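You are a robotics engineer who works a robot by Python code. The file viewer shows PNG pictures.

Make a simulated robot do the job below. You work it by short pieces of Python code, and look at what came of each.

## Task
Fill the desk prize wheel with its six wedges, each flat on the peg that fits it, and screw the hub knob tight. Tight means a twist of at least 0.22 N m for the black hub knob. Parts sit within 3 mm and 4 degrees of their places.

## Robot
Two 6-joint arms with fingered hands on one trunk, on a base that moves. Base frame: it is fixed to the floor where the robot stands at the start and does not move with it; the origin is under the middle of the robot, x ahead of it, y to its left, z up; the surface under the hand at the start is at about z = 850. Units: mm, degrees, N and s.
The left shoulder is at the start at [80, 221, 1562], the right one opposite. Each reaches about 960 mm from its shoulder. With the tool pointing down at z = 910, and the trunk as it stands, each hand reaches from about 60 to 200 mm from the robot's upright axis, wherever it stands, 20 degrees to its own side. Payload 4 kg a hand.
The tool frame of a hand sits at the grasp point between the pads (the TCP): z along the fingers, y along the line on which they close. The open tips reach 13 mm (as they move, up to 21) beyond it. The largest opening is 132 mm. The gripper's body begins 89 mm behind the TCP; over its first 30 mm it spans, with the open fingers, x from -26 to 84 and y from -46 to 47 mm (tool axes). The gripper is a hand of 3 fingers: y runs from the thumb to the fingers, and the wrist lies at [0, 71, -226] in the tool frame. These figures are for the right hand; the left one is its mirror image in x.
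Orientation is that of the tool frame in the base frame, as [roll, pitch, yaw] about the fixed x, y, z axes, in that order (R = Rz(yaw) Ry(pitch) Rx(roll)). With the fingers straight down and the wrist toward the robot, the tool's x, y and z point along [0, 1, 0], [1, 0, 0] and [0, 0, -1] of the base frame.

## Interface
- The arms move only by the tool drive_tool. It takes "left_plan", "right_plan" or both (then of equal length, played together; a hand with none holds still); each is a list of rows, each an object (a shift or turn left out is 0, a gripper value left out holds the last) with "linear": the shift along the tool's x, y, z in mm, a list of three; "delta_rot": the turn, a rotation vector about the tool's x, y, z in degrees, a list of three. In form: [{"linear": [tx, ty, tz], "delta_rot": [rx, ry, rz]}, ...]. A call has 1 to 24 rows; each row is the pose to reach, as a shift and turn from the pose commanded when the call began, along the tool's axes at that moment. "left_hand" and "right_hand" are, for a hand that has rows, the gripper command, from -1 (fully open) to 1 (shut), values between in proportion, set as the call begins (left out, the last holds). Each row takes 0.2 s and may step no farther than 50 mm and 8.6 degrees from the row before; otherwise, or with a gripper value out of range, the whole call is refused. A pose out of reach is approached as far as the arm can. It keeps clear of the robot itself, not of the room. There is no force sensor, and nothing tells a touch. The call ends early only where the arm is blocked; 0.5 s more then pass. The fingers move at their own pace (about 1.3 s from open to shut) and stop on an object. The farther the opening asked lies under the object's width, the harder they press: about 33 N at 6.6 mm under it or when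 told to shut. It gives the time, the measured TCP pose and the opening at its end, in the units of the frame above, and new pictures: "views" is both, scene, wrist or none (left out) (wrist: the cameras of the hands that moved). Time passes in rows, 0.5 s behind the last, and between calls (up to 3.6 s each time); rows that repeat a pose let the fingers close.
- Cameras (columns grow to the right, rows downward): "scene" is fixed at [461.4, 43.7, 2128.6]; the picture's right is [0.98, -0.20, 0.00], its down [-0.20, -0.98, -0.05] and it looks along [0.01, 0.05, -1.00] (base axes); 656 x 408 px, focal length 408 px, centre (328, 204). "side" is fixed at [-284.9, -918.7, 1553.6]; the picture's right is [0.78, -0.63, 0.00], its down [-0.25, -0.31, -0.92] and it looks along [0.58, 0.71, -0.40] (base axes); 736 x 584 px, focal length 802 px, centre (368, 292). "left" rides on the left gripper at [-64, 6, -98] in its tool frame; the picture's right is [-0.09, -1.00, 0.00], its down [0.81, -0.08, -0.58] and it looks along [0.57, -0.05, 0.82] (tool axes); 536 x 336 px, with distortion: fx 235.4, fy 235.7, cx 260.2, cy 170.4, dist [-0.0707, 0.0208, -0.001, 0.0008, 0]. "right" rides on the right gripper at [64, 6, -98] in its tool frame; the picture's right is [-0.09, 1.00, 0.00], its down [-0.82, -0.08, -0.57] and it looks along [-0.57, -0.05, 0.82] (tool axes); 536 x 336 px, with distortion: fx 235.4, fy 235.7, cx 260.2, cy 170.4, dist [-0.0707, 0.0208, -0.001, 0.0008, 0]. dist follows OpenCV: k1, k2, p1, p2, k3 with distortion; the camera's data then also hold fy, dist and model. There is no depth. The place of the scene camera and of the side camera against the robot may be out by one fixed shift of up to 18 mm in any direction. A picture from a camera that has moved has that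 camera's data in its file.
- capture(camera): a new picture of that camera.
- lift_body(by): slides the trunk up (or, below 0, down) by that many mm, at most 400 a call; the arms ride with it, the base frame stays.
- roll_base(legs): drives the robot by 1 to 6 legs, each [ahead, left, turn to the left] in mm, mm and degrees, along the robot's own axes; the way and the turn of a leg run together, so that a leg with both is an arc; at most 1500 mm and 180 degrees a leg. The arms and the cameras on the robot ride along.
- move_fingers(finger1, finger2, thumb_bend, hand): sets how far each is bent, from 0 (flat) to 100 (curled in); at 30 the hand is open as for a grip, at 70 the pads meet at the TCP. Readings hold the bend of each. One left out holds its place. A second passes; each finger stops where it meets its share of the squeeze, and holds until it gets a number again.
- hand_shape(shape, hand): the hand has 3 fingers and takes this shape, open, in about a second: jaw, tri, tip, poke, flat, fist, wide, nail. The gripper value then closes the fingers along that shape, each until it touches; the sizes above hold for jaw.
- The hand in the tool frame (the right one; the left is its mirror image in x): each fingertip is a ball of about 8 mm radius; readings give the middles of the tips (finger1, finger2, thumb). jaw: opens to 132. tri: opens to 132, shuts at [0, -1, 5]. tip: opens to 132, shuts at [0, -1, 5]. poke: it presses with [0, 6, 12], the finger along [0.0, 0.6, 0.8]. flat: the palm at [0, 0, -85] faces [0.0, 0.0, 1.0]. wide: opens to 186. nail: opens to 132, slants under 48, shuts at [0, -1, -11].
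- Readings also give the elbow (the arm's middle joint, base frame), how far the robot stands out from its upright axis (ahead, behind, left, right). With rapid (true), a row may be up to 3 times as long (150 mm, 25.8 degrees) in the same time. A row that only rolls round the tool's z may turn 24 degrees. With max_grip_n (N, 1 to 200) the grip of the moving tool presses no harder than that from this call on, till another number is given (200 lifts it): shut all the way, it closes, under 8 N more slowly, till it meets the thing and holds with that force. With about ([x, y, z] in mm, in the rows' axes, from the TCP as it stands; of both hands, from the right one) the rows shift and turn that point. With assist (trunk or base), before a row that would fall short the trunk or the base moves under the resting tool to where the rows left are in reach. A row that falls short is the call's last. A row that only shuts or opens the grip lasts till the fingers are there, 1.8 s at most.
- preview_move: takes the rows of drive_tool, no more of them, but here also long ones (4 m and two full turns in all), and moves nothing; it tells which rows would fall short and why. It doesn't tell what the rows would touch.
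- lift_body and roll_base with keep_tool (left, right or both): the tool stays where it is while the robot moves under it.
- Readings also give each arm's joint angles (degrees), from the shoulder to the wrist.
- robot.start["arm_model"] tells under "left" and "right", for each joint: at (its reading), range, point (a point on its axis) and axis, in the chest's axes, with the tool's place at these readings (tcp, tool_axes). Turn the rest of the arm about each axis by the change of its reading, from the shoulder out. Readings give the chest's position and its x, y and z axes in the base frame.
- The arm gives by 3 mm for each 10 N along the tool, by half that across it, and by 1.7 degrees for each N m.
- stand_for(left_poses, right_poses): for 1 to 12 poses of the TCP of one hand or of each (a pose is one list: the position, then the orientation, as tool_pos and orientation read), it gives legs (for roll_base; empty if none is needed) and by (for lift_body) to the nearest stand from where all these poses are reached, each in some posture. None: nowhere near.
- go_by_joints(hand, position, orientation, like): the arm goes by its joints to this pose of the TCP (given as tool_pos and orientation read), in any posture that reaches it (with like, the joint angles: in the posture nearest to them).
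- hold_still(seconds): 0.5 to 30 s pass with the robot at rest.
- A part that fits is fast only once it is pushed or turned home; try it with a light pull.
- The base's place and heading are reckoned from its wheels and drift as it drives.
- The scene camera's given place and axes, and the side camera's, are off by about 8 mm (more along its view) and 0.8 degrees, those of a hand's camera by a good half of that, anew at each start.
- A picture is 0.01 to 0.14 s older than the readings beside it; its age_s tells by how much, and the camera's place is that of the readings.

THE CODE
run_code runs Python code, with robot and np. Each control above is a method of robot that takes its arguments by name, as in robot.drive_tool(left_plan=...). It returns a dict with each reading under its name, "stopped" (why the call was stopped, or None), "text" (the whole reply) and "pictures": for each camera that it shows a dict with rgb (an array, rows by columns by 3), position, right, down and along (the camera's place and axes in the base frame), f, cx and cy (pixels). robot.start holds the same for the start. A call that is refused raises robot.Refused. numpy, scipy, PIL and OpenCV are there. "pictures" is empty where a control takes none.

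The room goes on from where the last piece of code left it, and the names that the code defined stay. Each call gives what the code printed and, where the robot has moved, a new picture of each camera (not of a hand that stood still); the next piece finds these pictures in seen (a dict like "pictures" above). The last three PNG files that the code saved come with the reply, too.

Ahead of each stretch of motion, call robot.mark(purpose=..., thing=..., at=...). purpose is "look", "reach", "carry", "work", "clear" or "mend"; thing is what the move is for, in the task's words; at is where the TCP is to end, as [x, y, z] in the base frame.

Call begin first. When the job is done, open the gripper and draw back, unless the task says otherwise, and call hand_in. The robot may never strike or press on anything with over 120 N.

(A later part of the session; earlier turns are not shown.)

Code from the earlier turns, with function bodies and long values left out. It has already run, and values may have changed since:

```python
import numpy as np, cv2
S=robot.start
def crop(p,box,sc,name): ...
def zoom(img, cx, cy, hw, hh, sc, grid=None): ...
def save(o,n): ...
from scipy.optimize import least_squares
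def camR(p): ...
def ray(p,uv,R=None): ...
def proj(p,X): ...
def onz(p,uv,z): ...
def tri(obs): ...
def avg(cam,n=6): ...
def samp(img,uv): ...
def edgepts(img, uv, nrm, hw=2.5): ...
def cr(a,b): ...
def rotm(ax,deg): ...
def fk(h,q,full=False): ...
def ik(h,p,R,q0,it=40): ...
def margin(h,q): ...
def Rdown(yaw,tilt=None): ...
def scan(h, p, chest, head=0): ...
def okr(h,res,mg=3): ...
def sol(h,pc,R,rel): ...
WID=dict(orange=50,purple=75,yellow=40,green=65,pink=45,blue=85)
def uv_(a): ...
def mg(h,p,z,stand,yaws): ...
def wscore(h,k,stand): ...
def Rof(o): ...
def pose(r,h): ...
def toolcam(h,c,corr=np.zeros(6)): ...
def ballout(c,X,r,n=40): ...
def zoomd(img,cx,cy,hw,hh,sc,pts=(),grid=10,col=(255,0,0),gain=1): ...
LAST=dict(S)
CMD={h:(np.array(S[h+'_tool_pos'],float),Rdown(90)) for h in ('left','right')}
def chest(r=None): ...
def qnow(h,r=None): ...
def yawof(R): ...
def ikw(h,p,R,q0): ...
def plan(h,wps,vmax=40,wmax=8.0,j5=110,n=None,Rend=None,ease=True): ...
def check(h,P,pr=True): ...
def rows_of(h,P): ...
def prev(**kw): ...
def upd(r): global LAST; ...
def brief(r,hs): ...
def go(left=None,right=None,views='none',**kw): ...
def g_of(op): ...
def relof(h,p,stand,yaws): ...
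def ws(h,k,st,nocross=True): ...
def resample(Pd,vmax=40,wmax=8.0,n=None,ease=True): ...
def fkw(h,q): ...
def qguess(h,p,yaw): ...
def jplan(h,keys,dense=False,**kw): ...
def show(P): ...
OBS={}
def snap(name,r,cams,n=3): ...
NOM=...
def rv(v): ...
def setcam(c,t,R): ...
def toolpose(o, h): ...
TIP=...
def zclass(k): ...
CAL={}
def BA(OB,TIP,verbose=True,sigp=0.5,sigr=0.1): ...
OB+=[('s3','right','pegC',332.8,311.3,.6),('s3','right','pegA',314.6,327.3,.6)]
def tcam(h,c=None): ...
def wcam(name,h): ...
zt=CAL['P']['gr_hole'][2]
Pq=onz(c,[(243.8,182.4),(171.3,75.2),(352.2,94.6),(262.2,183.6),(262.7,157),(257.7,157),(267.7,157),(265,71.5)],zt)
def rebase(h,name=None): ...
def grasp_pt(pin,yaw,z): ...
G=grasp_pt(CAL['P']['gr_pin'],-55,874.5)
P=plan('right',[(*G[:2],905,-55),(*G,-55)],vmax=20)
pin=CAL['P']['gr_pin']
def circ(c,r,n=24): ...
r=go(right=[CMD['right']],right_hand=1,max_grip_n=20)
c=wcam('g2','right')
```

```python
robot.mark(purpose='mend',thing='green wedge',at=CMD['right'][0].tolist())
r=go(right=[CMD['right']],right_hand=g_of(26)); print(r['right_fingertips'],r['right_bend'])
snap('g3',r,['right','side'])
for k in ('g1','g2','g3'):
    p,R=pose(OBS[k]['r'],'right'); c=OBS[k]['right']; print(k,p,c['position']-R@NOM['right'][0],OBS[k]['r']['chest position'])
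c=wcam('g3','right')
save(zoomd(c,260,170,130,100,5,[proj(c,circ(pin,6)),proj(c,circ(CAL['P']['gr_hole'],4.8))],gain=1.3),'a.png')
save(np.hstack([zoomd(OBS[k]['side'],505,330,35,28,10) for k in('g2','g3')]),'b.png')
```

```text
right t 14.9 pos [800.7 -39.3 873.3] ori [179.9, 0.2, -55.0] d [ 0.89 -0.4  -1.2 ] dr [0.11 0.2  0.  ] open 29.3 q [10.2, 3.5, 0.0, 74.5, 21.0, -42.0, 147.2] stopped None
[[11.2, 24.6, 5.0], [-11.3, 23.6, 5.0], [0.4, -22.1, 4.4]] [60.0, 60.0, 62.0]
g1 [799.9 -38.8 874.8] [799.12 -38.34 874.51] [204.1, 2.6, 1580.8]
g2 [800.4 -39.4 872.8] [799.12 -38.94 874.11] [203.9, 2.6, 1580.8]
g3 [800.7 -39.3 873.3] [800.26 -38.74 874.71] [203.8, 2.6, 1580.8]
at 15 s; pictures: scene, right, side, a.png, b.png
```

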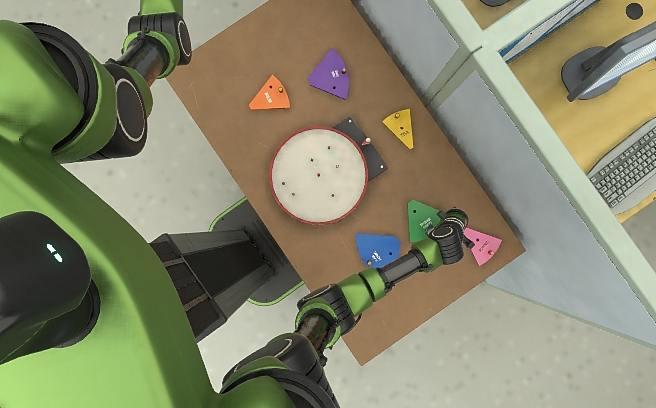

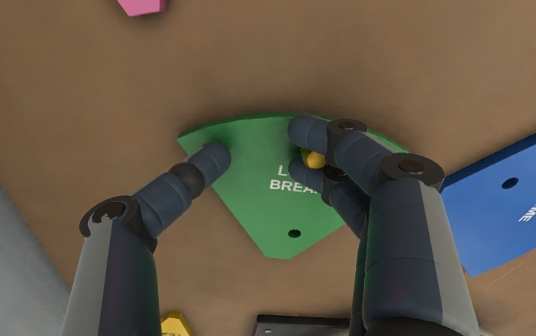

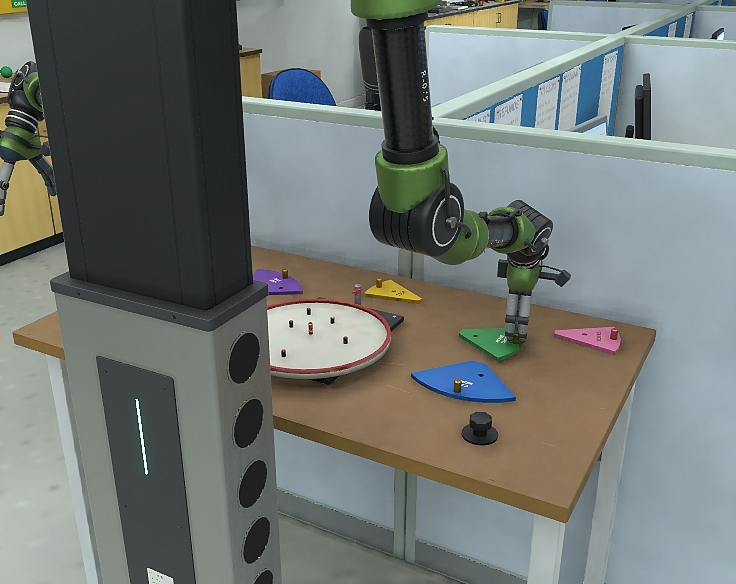

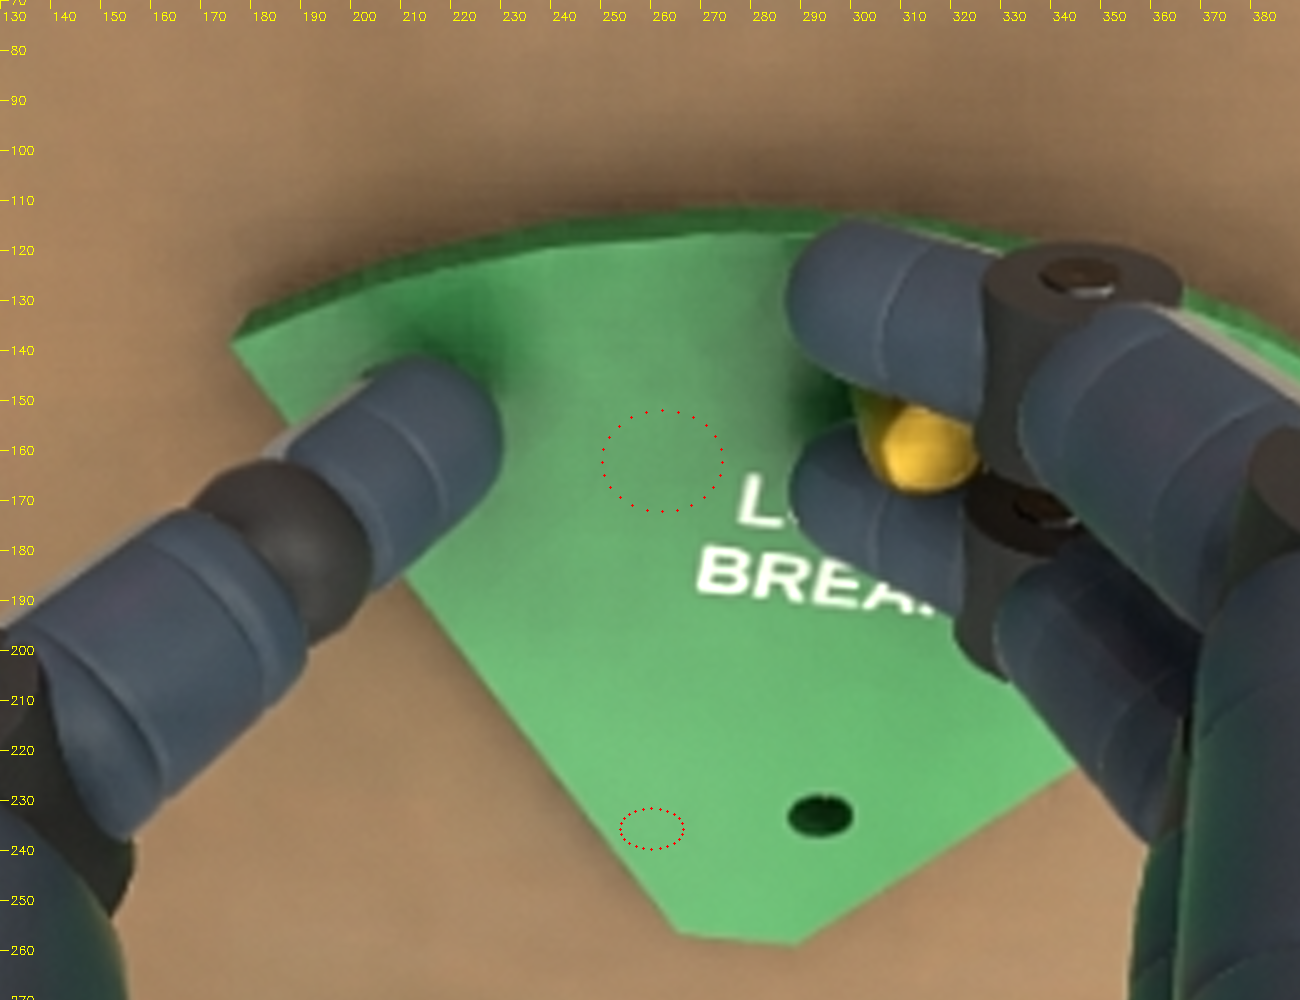

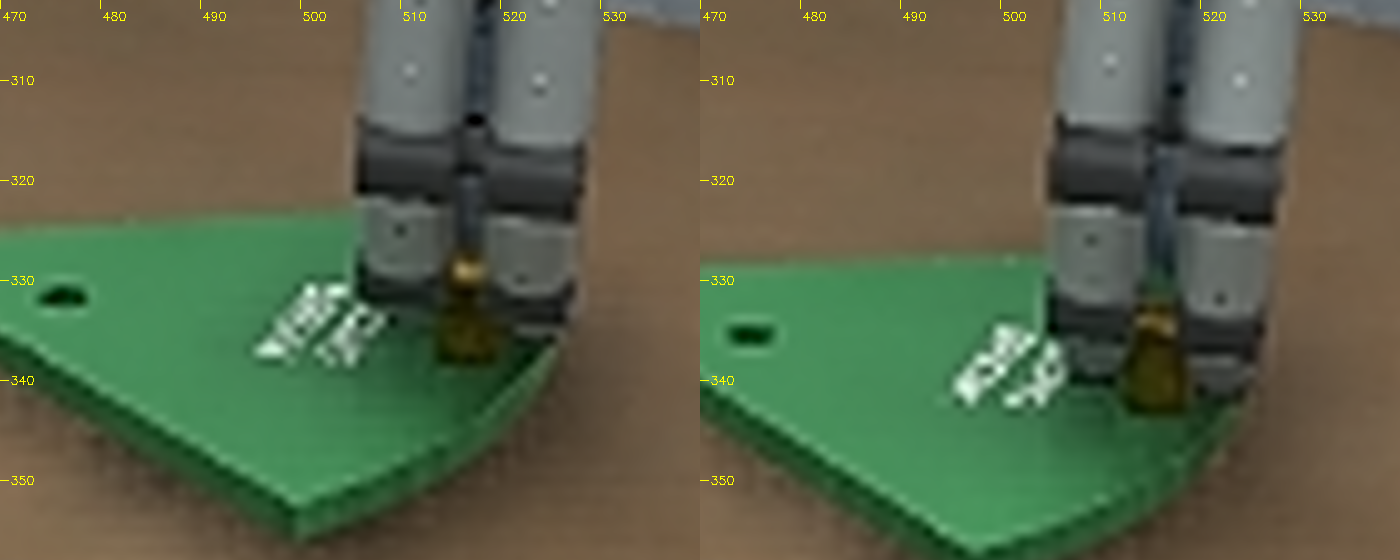

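```python
GEO=dict(R=140.0,g=0.75,ri=19.3,rp=128.0,hr=4.75,th=6.0)
HOLE={'green':[50.1,-7.6],'yellow':[89,0.7],'orange':[108,14.1],'purple':[95.5,-26],'pink':[74.5,2.9],'blue':[62.3,17.8]}
def wmodel(k,geo=None,hole=None,step=2.5):
    """outline samples of the top face: points, outward normals, labels; origin = wheel centre, x = mid line"""
    geo=geo or GEO; hole=HOLE[k] if hole is None else hole
    w=WID[k]/2; R=geo['R']; g=geo['g']; X=[];N=[];Lb=[]
    for s,lb in((1,0),(-1,1)):
        d=uv_(s*w); n=uv_(s*(w+90))
        for t in np.arange(23,137,step): X.append(t*d-g*n);N.append(n);Lb.append(lb)
    for a in np.arange(-w+2,w-1.9,step/2.2): X.append(R*uv_(a));N.append(uv_(a));Lb.append(2)
    ci=geo['ri']*uv_(w)-g*uv_(w+90)
    for t in np.linspace(-0.6,0.6,5): X.append([ci[0],t*19*np.sin(np.radians(w))]);N.append([-1,0]);Lb.append(3)
    hc=hole[0]*uv_(hole[1])
    for a in range(0,360,20): X.append(hc+geo['hr']*uv_(a));N.append(-uv_(a));Lb.append(4)
    X=np.array(X);N=np.array(N,float)
    return np.c_[X,np.zeros(len(X))],np.c_[N,np.zeros(len(X))],np.array(Lb)
def wkey(k):
    w=WID[k]/2; g=GEO['g']
    f=lambda t,s: np.r_[t*uv_(s*w)-g*uv_(s*(w+90)),0]
    return dict(cL=f(GEO['R'],1),cR=f(GEO['R'],-1),iL=f(GEO['ri'],1),iR=f(GEO['ri'],-1),hole=np.r_[HOLE[k][0]*uv_(HOLE[k][1]),0],pin=np.array([GEO['rp'],0,18.3]),base=np.array([GEO['rp'],0,0]))
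HUE=dict(green=(128,28),yellow=(47,12),orange=(20,11),purple=(272,25),pink=(332,22),blue=(215,14))
SMIN=dict(green=.25,yellow=.55,orange=.55,purple=.3,pink=.25,blue=.52)
def iscol(C,k):
    hsv=cv2.cvtColor((np.asarray(C,np.float32)/255).reshape(-1,1,3),cv2.COLOR_RGB2HSV).reshape(np.shape(C))
    return (np.abs((hsv[...,0]-HUE[k][0]+180)%360-180)<HUE[k][1])&(hsv[...,1]>SMIN[k])&(hsv[...,2]>0.2)
def find_edges(c,Xw,Nw,k,hw,okf=None):
    uv=proj(c,Xw); tn=proj(c,Xw+0.3*np.cross(c.get('up',[0,0,1.]),Nw))-uv; n=np.c_[tn[:,1],-tn[:,0]]; n/=np.linalg.norm(n,axis=1,keepdims=True)
    n*=np.sign(((proj(c,Xw+0.3*Nw)-uv)*n).sum(1))[:,None]
    t=np.arange(-hw-2,hw+2.01,0.2); C=samp(c['rgb'],uv[:,None]+t[None,:,None]*n[:,None])
    H,W=c['rgb'].shape[:2]; ok=(uv[:,0]>3)&(uv[:,0]<W-4)&(uv[:,1]>3)&(uv[:,1]<H-4)&(((Xw-c['position'])@c['along'])>20)
    g=np.linalg.norm(C[:,5:]-C[:,:-5],axis=-1); tt=(t[5:]+t[:-5])/2; off=np.zeros(len(uv))
    for i in np.where(ok)[0]:
        gi=g[i]; m=np.abs(tt)<=hw; gm=gi[m].max()
        pk=[j for j in np.where(m)[0] if gi[j]>=gi[j-1] and gi[j]>=gi[j+1] and gi[j]>max(9,0.45*gm)]
        pk=[j for j in pk if (okf(C[i,max(0,j-6)],C[i,min(len(t)-1,j+11)]) if okf else iscol(C[i,max(0,j-6)],k))]
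        if not pk: ok[i]=False; continue
        j=pk[0]; a=j;b=j
        while a>0 and gi[a-1]>0.7*gi[j] and gi[a-1]<=gi[a]: a-=1
        while b<len(gi)-1 and gi[b+1]>0.7*gi[j] and gi[b+1]<=gi[b]: b+=1
        w=gi[a:b+1]-0.7*gi[j]; off[i]=(tt[a:b+1]*w).sum()/w.sum()
    return uv+off[:,None]*n,n,ok
def T_(v,X):
    """pose v = (pin base xyz, tilt x, tilt y, heading)"""
    return (X-[GEO['rp'],0,0])@Rw(v).T+v[:3]
def Rw(v): return rv([v[3],v[4],0])@rotm([0,0,1],v[5])
def fitw(c,k,v0,sig=(20,20,20,10,10,20),hws=(5,3,2,1.5),draw=None,pts=None,pr=True,box=None):
    X,N,Lb=wmodel(k); v=np.array(v0,float); v0=v.copy(); K=wkey(k)
    if pts:
        v=least_squares(lambda v:np.r_[np.concatenate([proj(c,T_(v,K[a]))-b for a,b in pts.items()]),(v-v0)/np.minimum(sig,[20,20,2,1.5,1.5,20])],v).x
    for hw in hws:
        E,n,ok=find_edges(c,T_(v,X),N@Rw(v).T,k,hw)
        f=lambda v:np.r_[((proj(c,T_(v,X[ok]))-E[ok])*n[ok]).sum(1)/0.3,(v-v0)/sig*2]
        s=least_squares(f,v,loss='cauchy',f_scale=max(1,hw/1.5)); v=s.x
    e=s.fun[:-6]*0.3; sd=2*np.sqrt(np.diag(np.linalg.pinv(s.jac.T@s.jac)))
    if pr: print(k,'pose',v,'+-',sd,'n',[int((Lb[ok]==i).sum()) for i in range(5)],'med',[round(float(np.median(e[Lb[ok]==i])),2) if (Lb[ok]==i).any() else None for i in range(5)],'mad %.2f'%np.median(np.abs(e)))
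    if draw:
        U=proj(c,T_(v,X)); o=drawp(c,[U[ok]],box); 
        save(o,draw)
    return v,(E,n,ok)
def drawp(c,Ps,box=None,gain=1.2):
    U=np.vstack([np.reshape(p,(-1,2)) for p in Ps]); H,W=c['rgb'].shape[:2]
    if box is None:
        U=np.clip(U,0,[W,H]); lo=np.maximum(U.min(0)-15,0); hi=np.minimum(U.max(0)+15,[W,H])
    else: lo=np.array(box[:2]);hi=np.array(box[2:])
    sc=max(2,int(min(1500/(hi[0]-lo[0]),1100/(hi[1]-lo[1]),10))); m=np.round((lo+hi)/2); h=np.ceil((hi-lo)/2)
    return zoomd(c,m[0],m[1],h[0],h[1],sc,Ps,gain=gain,grid=10 if sc>3 else 20)
v0=np.r_[797.6,-40.5,858.3,0,0,-65.7]
vs3,_=fitw(wcam('s3','right'),'green',v0,draw='a.png')
vg1,_=fitw(wcam('g1','right'),'green',v0,draw='b.png')
vg2,_=fitw(wcam('g2','right'),'green',v0,pts=dict(cL=(144.8,146),iL=(247,258.4),iR=(271,260),hole=(272.3,235.4)))
vg3,_=fitw(wcam('g3','right'),'green',v0,pts=dict(cL=(176,139),iL=(265.8,256.6),iR=(289.2,259),hole=(294.1,233.2)),draw='c.png')
for k,v in (('g1',vg1),('g2',vg2),('g3',vg3)):
    p,R=toolpose(OBS[k],'right'); print(k,'pin base in tool',R.T@(v[:3]-p))
```

```text
green pose [797.1  -41.09 858.36   0.62  -1.36 -66.23] +- [0.55 0.33 0.51 0.44 1.08 0.35] n [46, 33, 54, 5, 18] med [-0.0, 0.03, 0.01, -0.02, 0.07] mad 0.09
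green pose [796.26 -41.65 858.13   0.37  -0.38 -66.13] +- [0.51 0.43 0.4  0.24 0.55 0.36] n [36, 31, 32, 5, 18] med [0.01, 0.01, 0.0, -0.01, 0.08] mad 0.08
green pose [789.96 -47.37 861.75  -1.94  -0.03 -66.13] +- [0.45 0.46 0.64 0.27 0.46 0.37] n [31, 21, 27, 5, 18] med [0.0, 0.03, 0.03, 0.02, 0.08] mad 0.08
green pose [776.08 -57.24 859.91  -1.2    0.98 -67.24] +- [0.38 0.41 0.69 0.3  0.46 0.33] n [37, 23, 30, 5, 18] med [0.0, 0.04, -0.03, 0.01, 0.01] mad 0.09
g1 pin base in tool [ 0.7   4.34 16.53]
g2 pin base in tool [ 1.08 12.63 11.72]
g3 pin base in tool [ 0.92 30.37 14.13]
at 15 s; pictures: a.png, b.png, c.png
```

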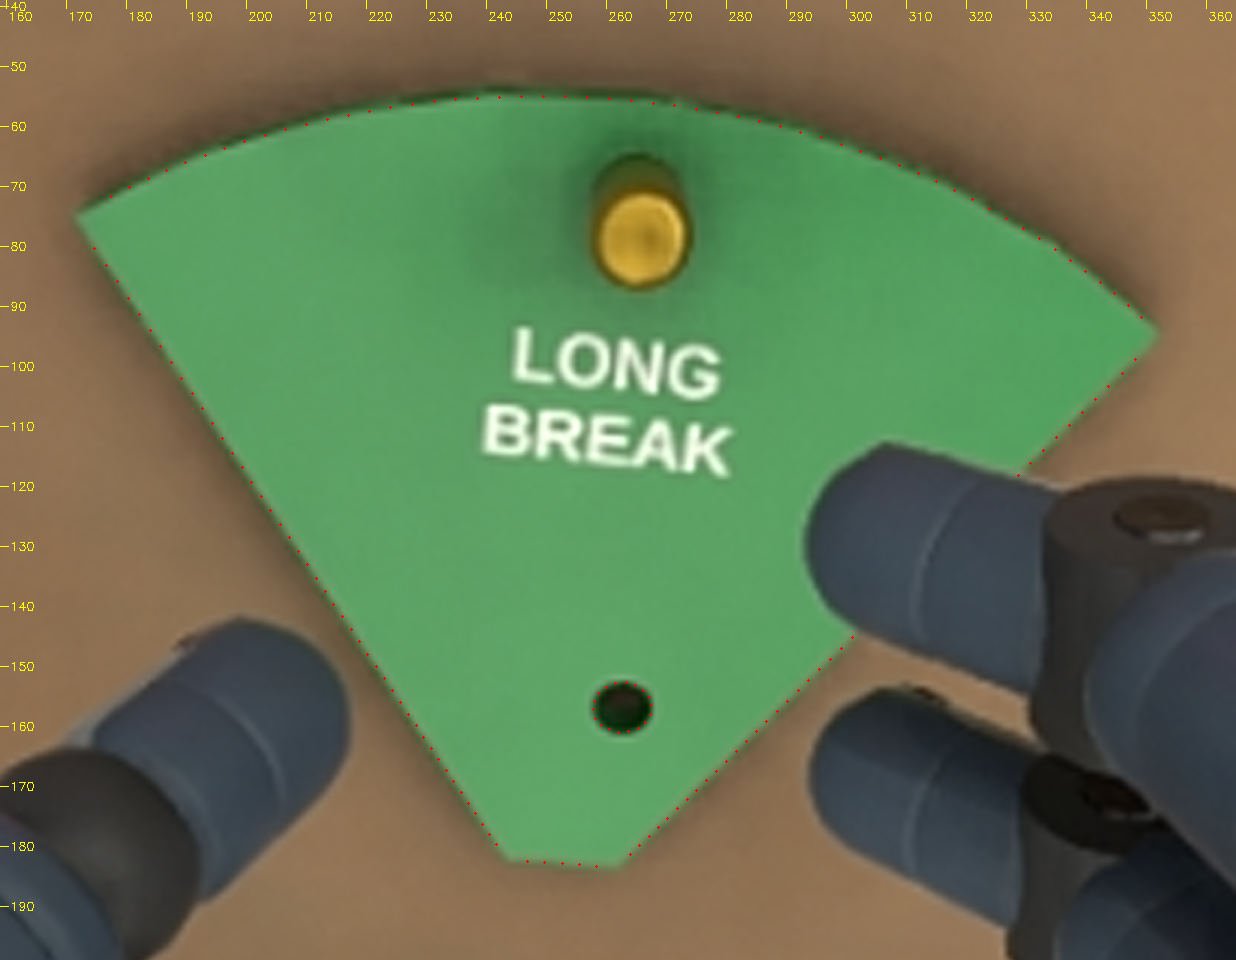

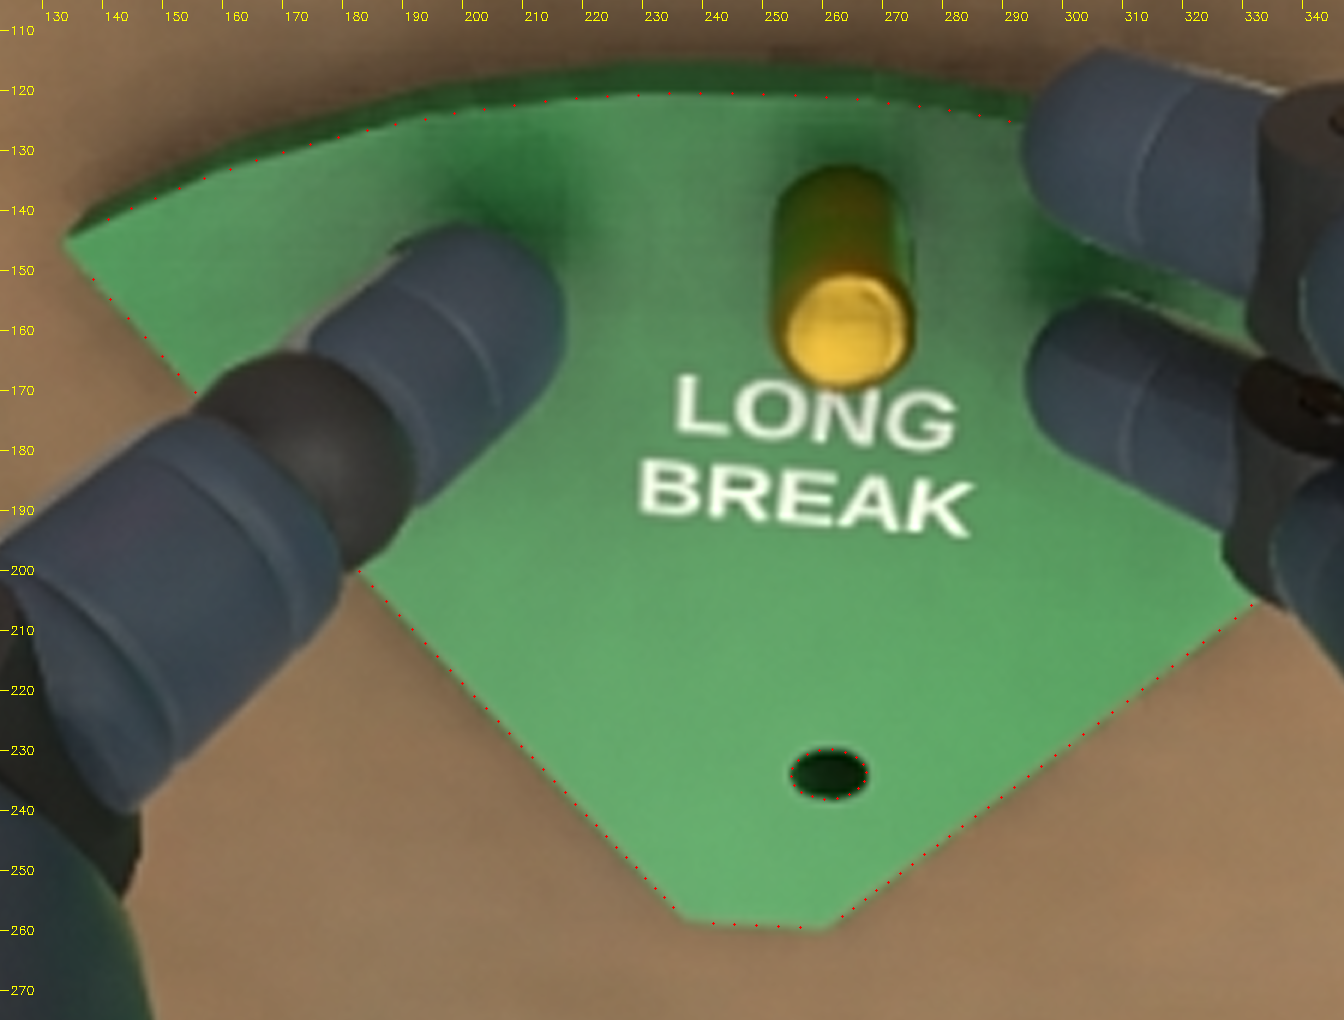

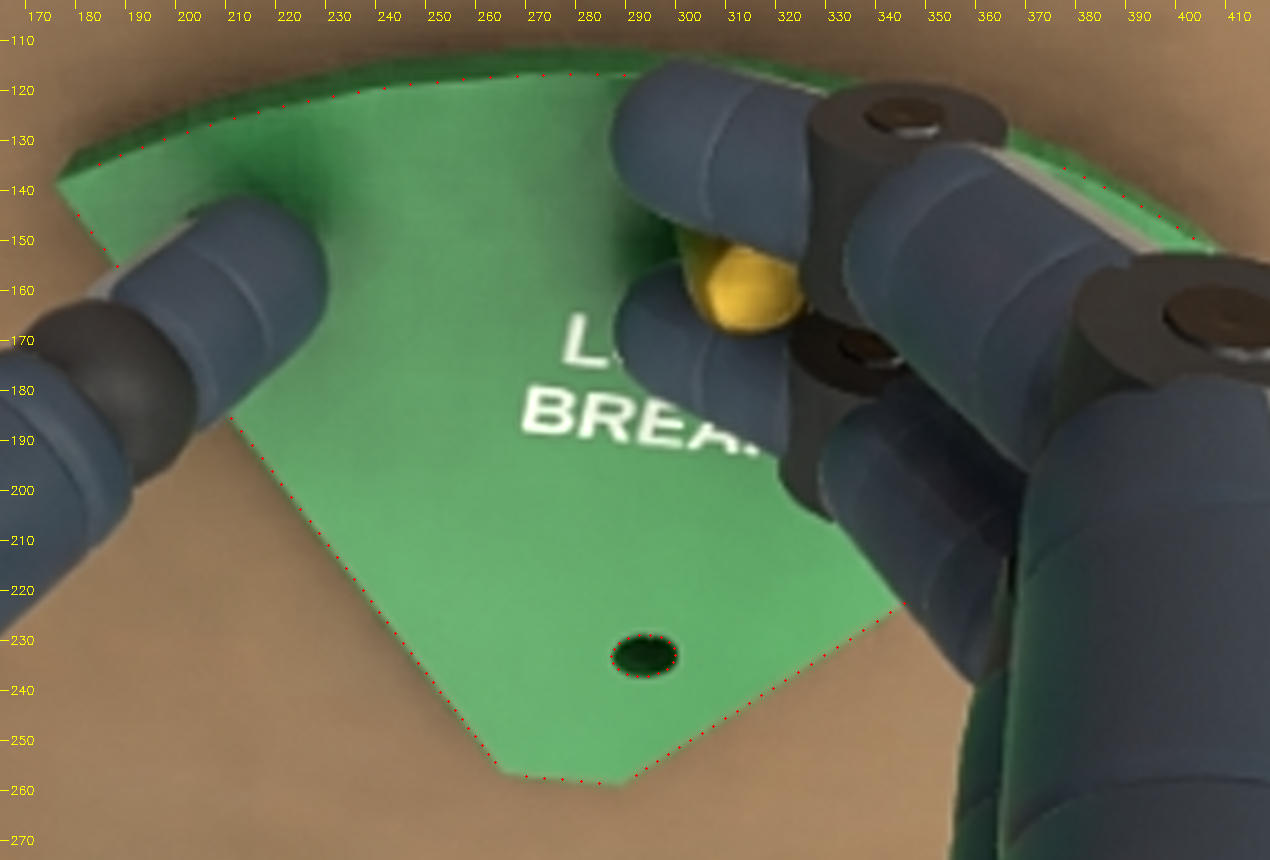

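```python
p0,R0=CMD['right']; piv=p0+R0@[0,28,2]; P=[]
for u in (0.4,0.8,1.0):
    R=R0@rotm([1,0,0],-6*u); P.append((piv-R@[0,28,2]-[0,0,2*u],R))
robot.mark(purpose='mend',thing='green wedge',at=P[-1][0].tolist())
r=go(right=P); print(r['right_fingertips'],r['right_bend'])
snap('g4',r,['right'])
vg4,_=fitw(wcam('g4','right'),'green',vg3,hws=(8,5,3,2,1.5))
r=robot.move_fingers(finger1=50,hand='right'); upd(r); brief(r,['right']); print(r['right_fingertips'],r['right_bend'])
snap('g5',r,['right','side'])
vg5,_=fitw(wcam('g5','right'),'green',vg4,hws=(8,5,3,2,1.5),draw='a.png')
```

```text
right t 16.5 pos [801.  -39.9 870.5] ori [174.0, -0.2, -55.0] d [ 1.15 -1.03  0.94] dr [-0.16 -0.11  0.  ] open 20.8 q [9.0, 7.0, 0.0, 70.5, 15.7, -46.2, 151.8] stopped None
[[12.4, 15.6, 4.4], [-12.0, 14.6, 4.5], [0.0, -12.3, -0.3]] [66.0, 66.0, 65.0]
green pose [777.79 -56.91 858.72  -0.7    0.4  -67.87] +- [0.32 0.42 0.77 0.37 0.49 0.31] n [36, 23, 32, 5, 18] med [-0.01, 0.09, -0.01, -0.33, 0.01] mad 0.11
right t 18.1 pos [801.2 -40.6 874.3] ori [174.5, -0.2, -55.1] d [ 1.35 -1.73  4.74] dr [ 0.12 -0.52 -0.1 ] open 48.7 q [9.1, 6.9, 0.0, 71.1, 15.8, -46.3, 151.8] stopped None
[[12.2, 41.2, 6.1], [-11.7, 24.9, 5.8], [-0.3, -22.3, 4.0]] [50.0, 60.0, 62.0]
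green pose [779.94 -57.98 859.06   0.35  -0.54 -66.22] +- [0.33 0.52 0.69 0.24 0.61 0.32] n [37, 26, 29, 5, 18] med [0.0, 0.03, 0.02, 0.03, 0.1] mad 0.08
at 18 s; pictures: scene, right, side, a.png
```

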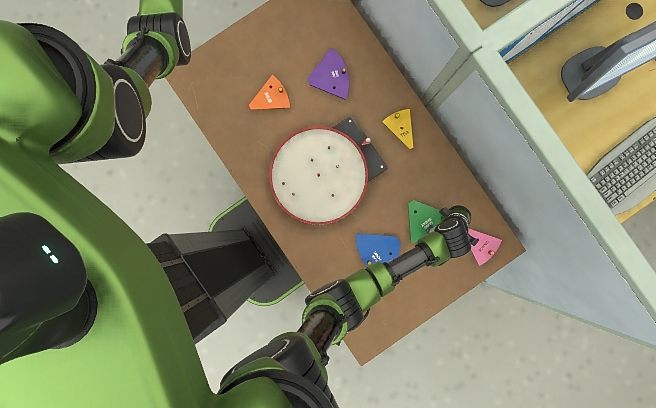

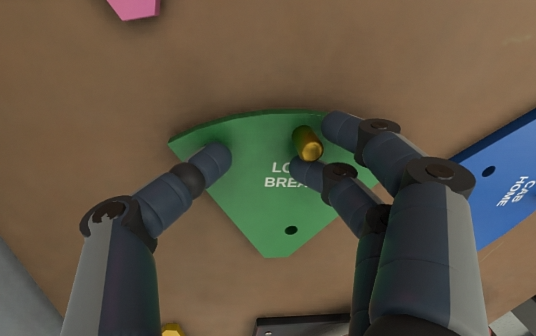

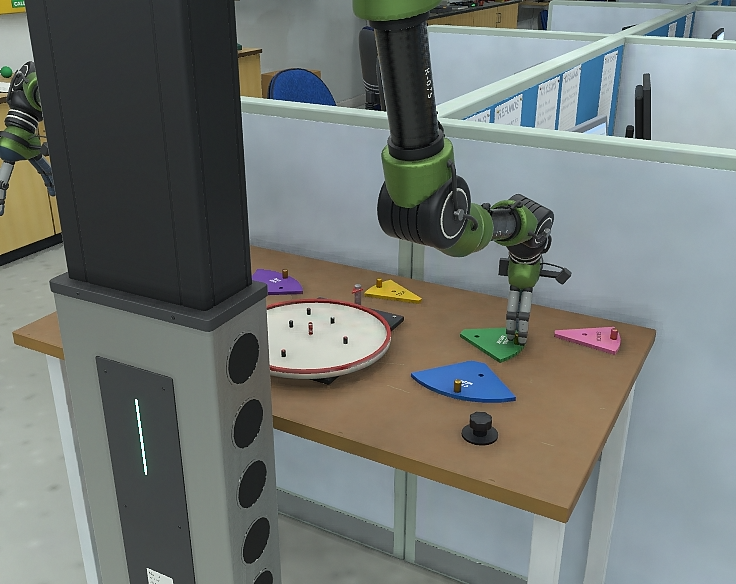

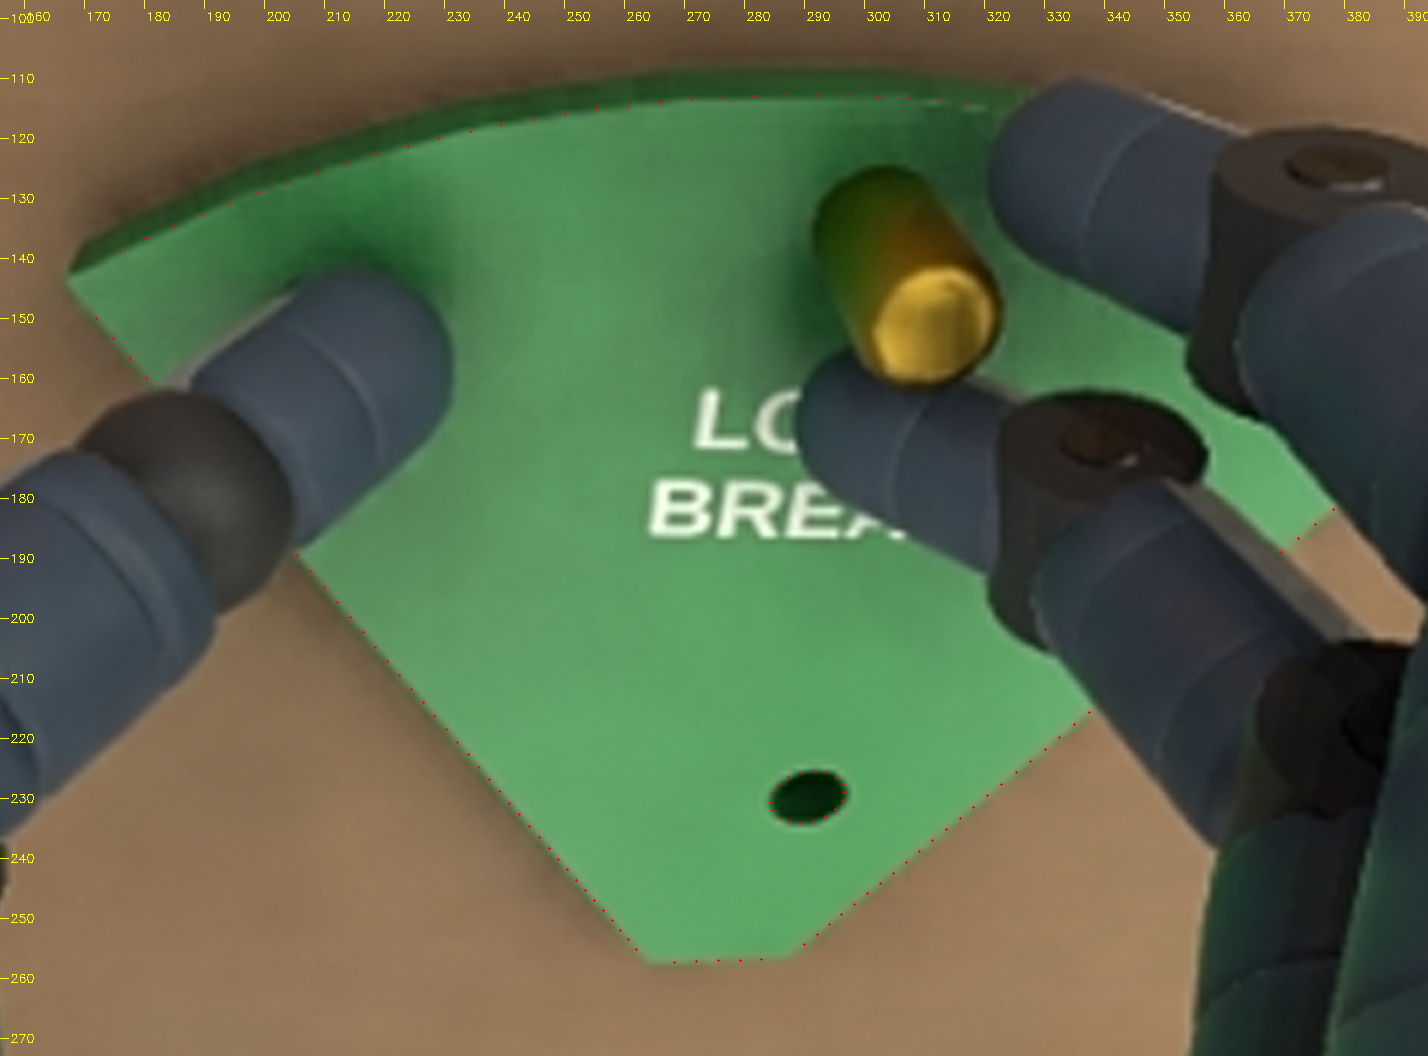

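```python
p5,R5=toolpose(OBS['g5'],'right')
vg5,_=fitw(wcam('g5','right'),'green',np.r_[vg5[:2],858.3,0,0,vg5[5]],sig=(20,20,1,.3,.3,20))
G=grasp_pt(vg5[:3],-55,874.5); print(G)
robot.mark(purpose='mend',thing='green wedge',at=G.tolist())
p0,R0=CMD['right']; Rg=Rdown(-55)
P=[(p0+[0,0,6]+Rg@[2,0,0],R0@rotm([1,0,0],3)),(p0*0.6+G*0.4+[0,0,5]+Rg@[2,0,0],Rg),(p0*0.2+G*0.8+[0,0,2],Rg),(G,Rg)]
r=go(right=P,right_hand=g_of(40)); print(r['right_fingertips'],r['right_bend'])
snap('g6',r,['right'])
vg6,_=fitw(wcam('g6','right'),'green',vg5,sig=(20,20,1,.3,.3,20),hws=(8,5,3,2,1.5),draw='a.png')
p,R=toolpose(OBS['g6'],'right'); print('pin base in tool',R.T@(vg6[:3]-p))
save(zoomd(OBS['g4']['right'],260,170,130,100,4,gain=1.3),'b.png')
```

```text
green pose [780.12 -57.55 858.51   0.33  -0.07 -66.  ] +- [0.24 0.32 0.48 0.24 0.35 0.21] n [37, 26, 29, 5, 18] med [-0.02, 0.03, 0.02, 0.05, 0.17] mad 0.10
[782.33 -56.   874.5 ]
right t 19.6 pos [781.8 -58.3 875.3] ori [-179.9, 0.1, -55.1] d [-0.53 -2.3   0.8 ] dr [ 0.14 -0.02 -0.1 ] open 40.3 q [12.3, -0.1, 0.0, 78.7, 22.4, -43.2, 144.7] stopped None
[[12.1, 28.4, 5.1], [-12.0, 27.9, 4.6], [-0.4, -28.8, 3.8]] [58.0, 58.0, 58.0]
green pose [780.34 -61.58 858.18   0.34  -0.22 -65.54] +- [0.46 0.4  0.4  0.19 0.49 0.34] n [35, 31, 33, 5, 18] med [-0.0, 0.04, -0.01, -0.05, 0.06] mad 0.07
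pin base in tool [ 2.13  3.53 16.98]
at 20 s; pictures: scene, right, side, a.png, b.png
```

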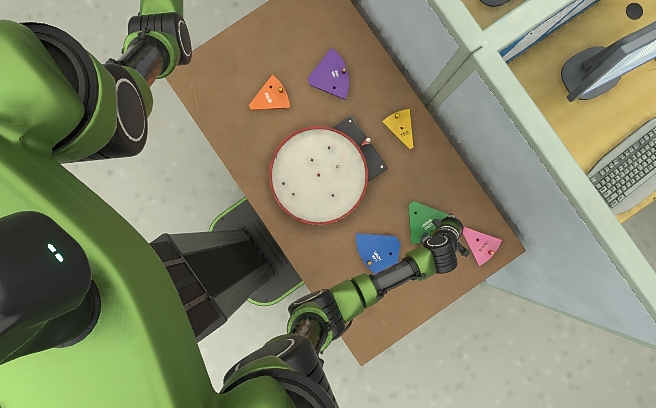

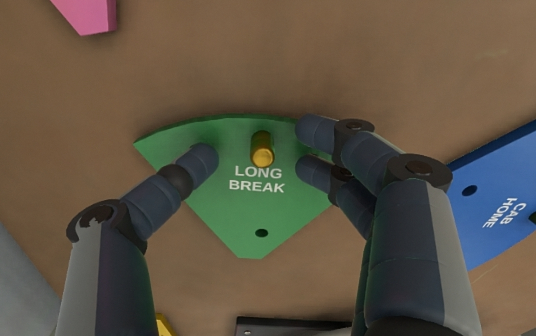

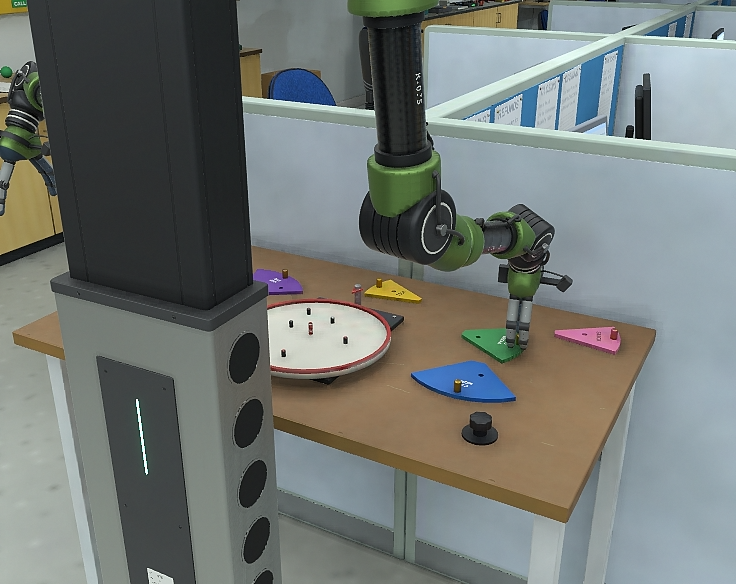

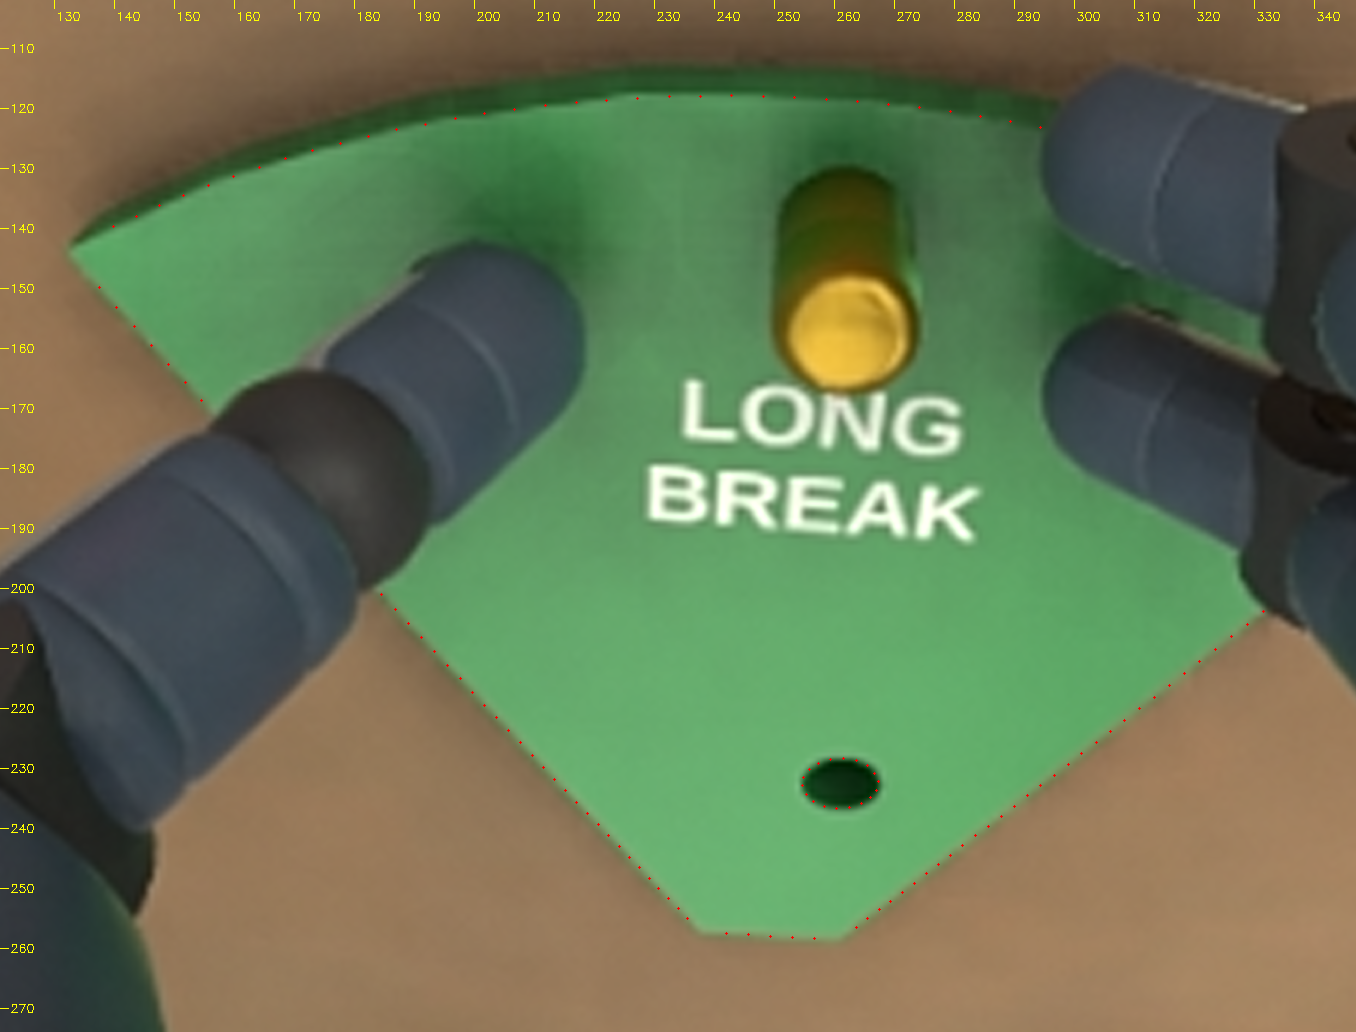

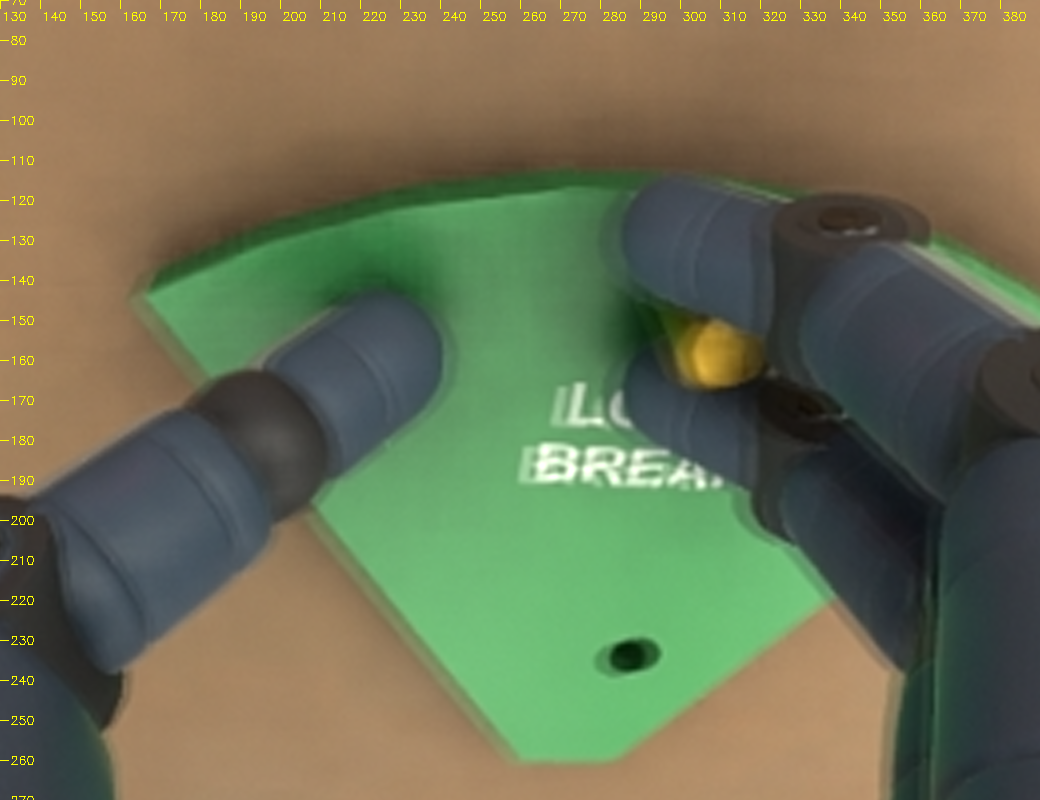

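```python
p0,R0=CMD['right']; Gp=(p0+R0@[1.5,0.5,0.3],R0)
robot.mark(purpose='reach',thing='green wedge',at=Gp[0].tolist())
r=go(right=[Gp]*3,right_hand=g_of(2.0),max_grip_n=10); print(r['right_fingertips'],r['right_bend'])
snap('g7',r,['right'])
def inhand(name,h,k,v,**kw):
    v,_=fitw(wcam(name,h),k,v,**kw); p,R=CAL['tp'].get((name,h)) or toolpose(OBS[name],h)
    t=R.T@(v[:3]-p); Rr=R.T@Rw(v); print('  in tool: pin base',t,'normal',np.degrees(Rr[:2,2]),'heading %.2f'%yawof(Rr))
    return v,(t,Rr)
vg7,H7=inhand('g7','right','green',vg6,hws=(8,5,3,2,1.5),draw='a.png')
```

```text
right t 20.9 pos [784.3 -57.5 874.8] ori [180.0, 0.1, -55.1] d [1.52 0.01 0.6 ] dr [ 0.08  0.06 -0.1 ] open 10.8 q [12.5, 0.0, 0.0, 78.5, 22.6, -43.2, 144.5] stopped None
[[12.1, 12.4, 4.9], [-11.9, 13.2, 5.2], [0.0, -15.2, 3.6]] [68.0, 67.0, 66.0]
green pose [781.47 -59.82 857.6    0.51  -0.67 -65.34] +- [0.5  0.48 0.48 0.28 0.55 0.38] n [32, 25, 25, 5, 18] med [0.01, 0.02, -0.0, 0.02, 0.02] mad 0.07
  in tool: pin base [ 0.65  2.73 16.59] normal [-0.04  0.78] heading 10.26
at 21 s; pictures: scene, right, side, a.png
```

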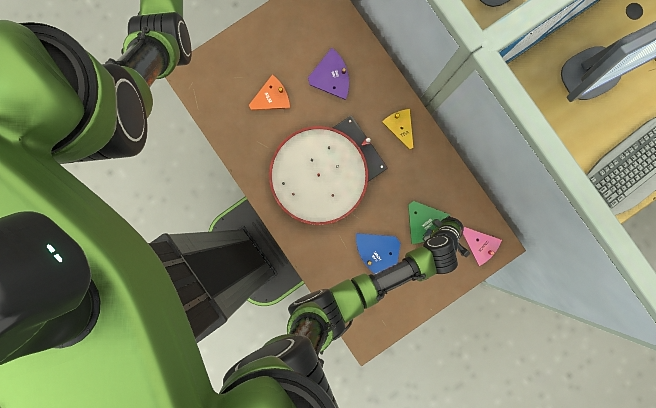

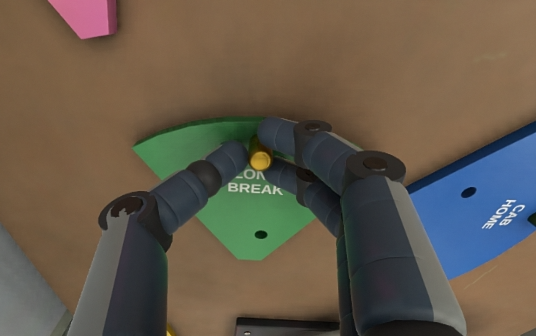

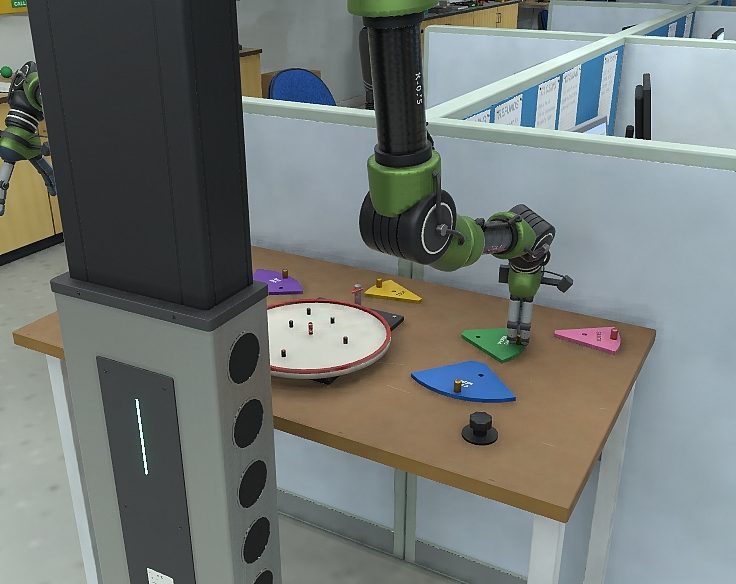

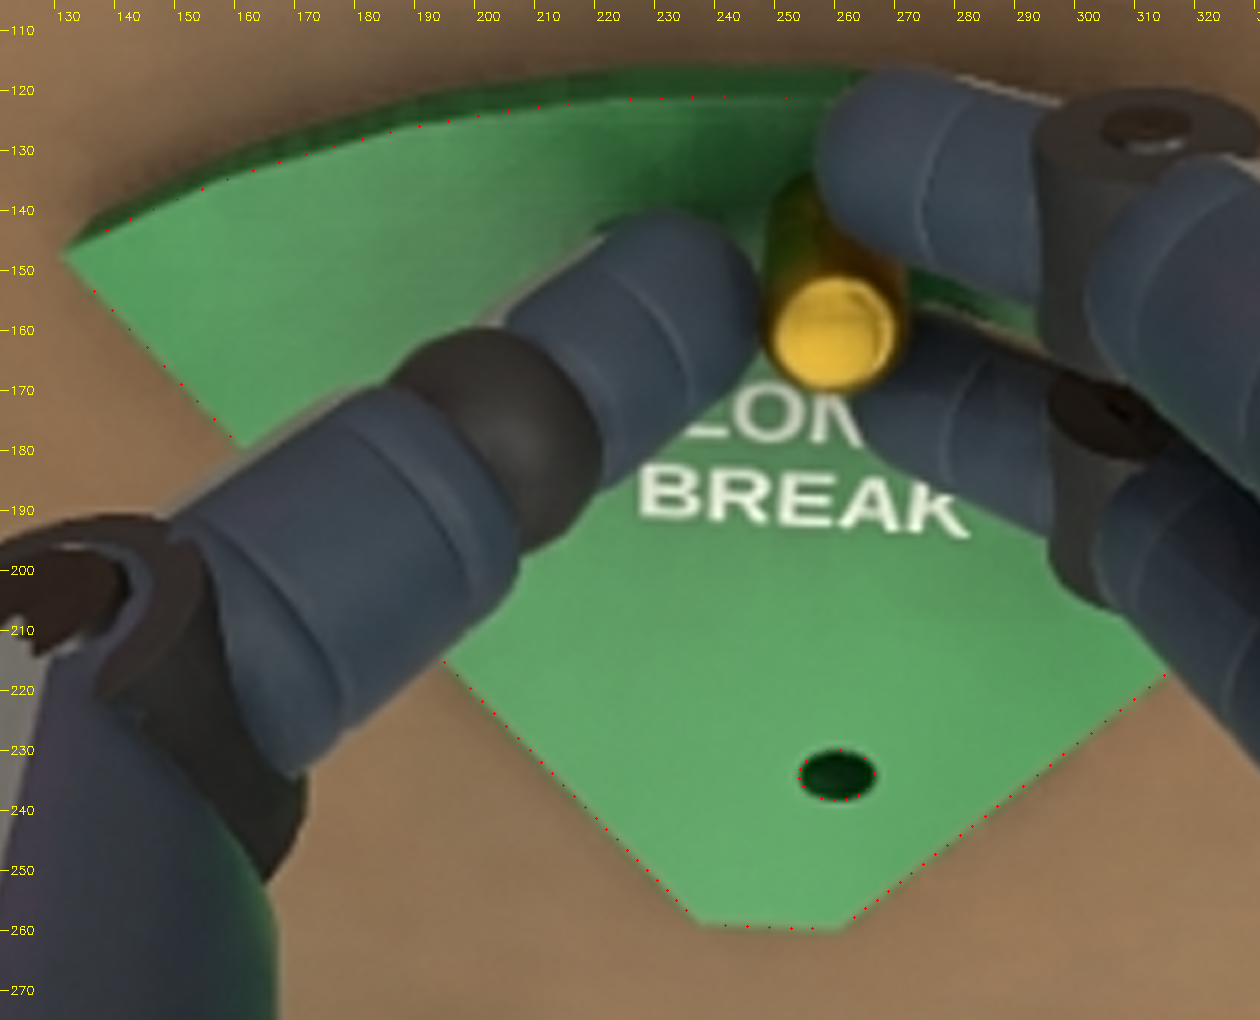

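```python
p0,R0=CMD['right']
robot.mark(purpose='carry',thing='green wedge',at=[430,300,925])
r=go(right=[(p0+[0,0,z],R0) for z in (4,14,25,30)]); print(r['right_fingertips'],r['right_bend'])
snap('g8',r,['right','side'])
vg8,H8=inhand('g8','right','green',vg7+[0,0,30,0,0,0],hws=(10,5,3,2,1.5),draw='a.png')
```

```text
right t 22.4 pos [782.6 -57.9 903. ] ori [180.0, 0.0, -55.1] d [-0.18 -0.39 -1.2 ] dr [ 0.   0.  -0.1] open 4.3 q [12.4, -1.3, 0.0, 84.9, 20.6, -47.8, 147.3] stopped None
[[12.3, 6.4, 4.8], [-12.8, 8.5, 5.0], [0.4, -10.1, 2.2]] [71.0, 70.0, 68.0]
green pose [781.23 -60.14 887.26  -2.4   -6.28 -64.62] +- [0.47 0.46 0.6  0.26 0.41 0.37] n [32, 23, 35, 5, 18] med [-0.02, 0.03, -0.02, 0.03, -0.04] mad 0.09
  in tool: pin base [ 1.56  2.55 15.46] normal [-5.58  3.77] heading 9.72
at 22 s; pictures: scene, right, side, a.png
```

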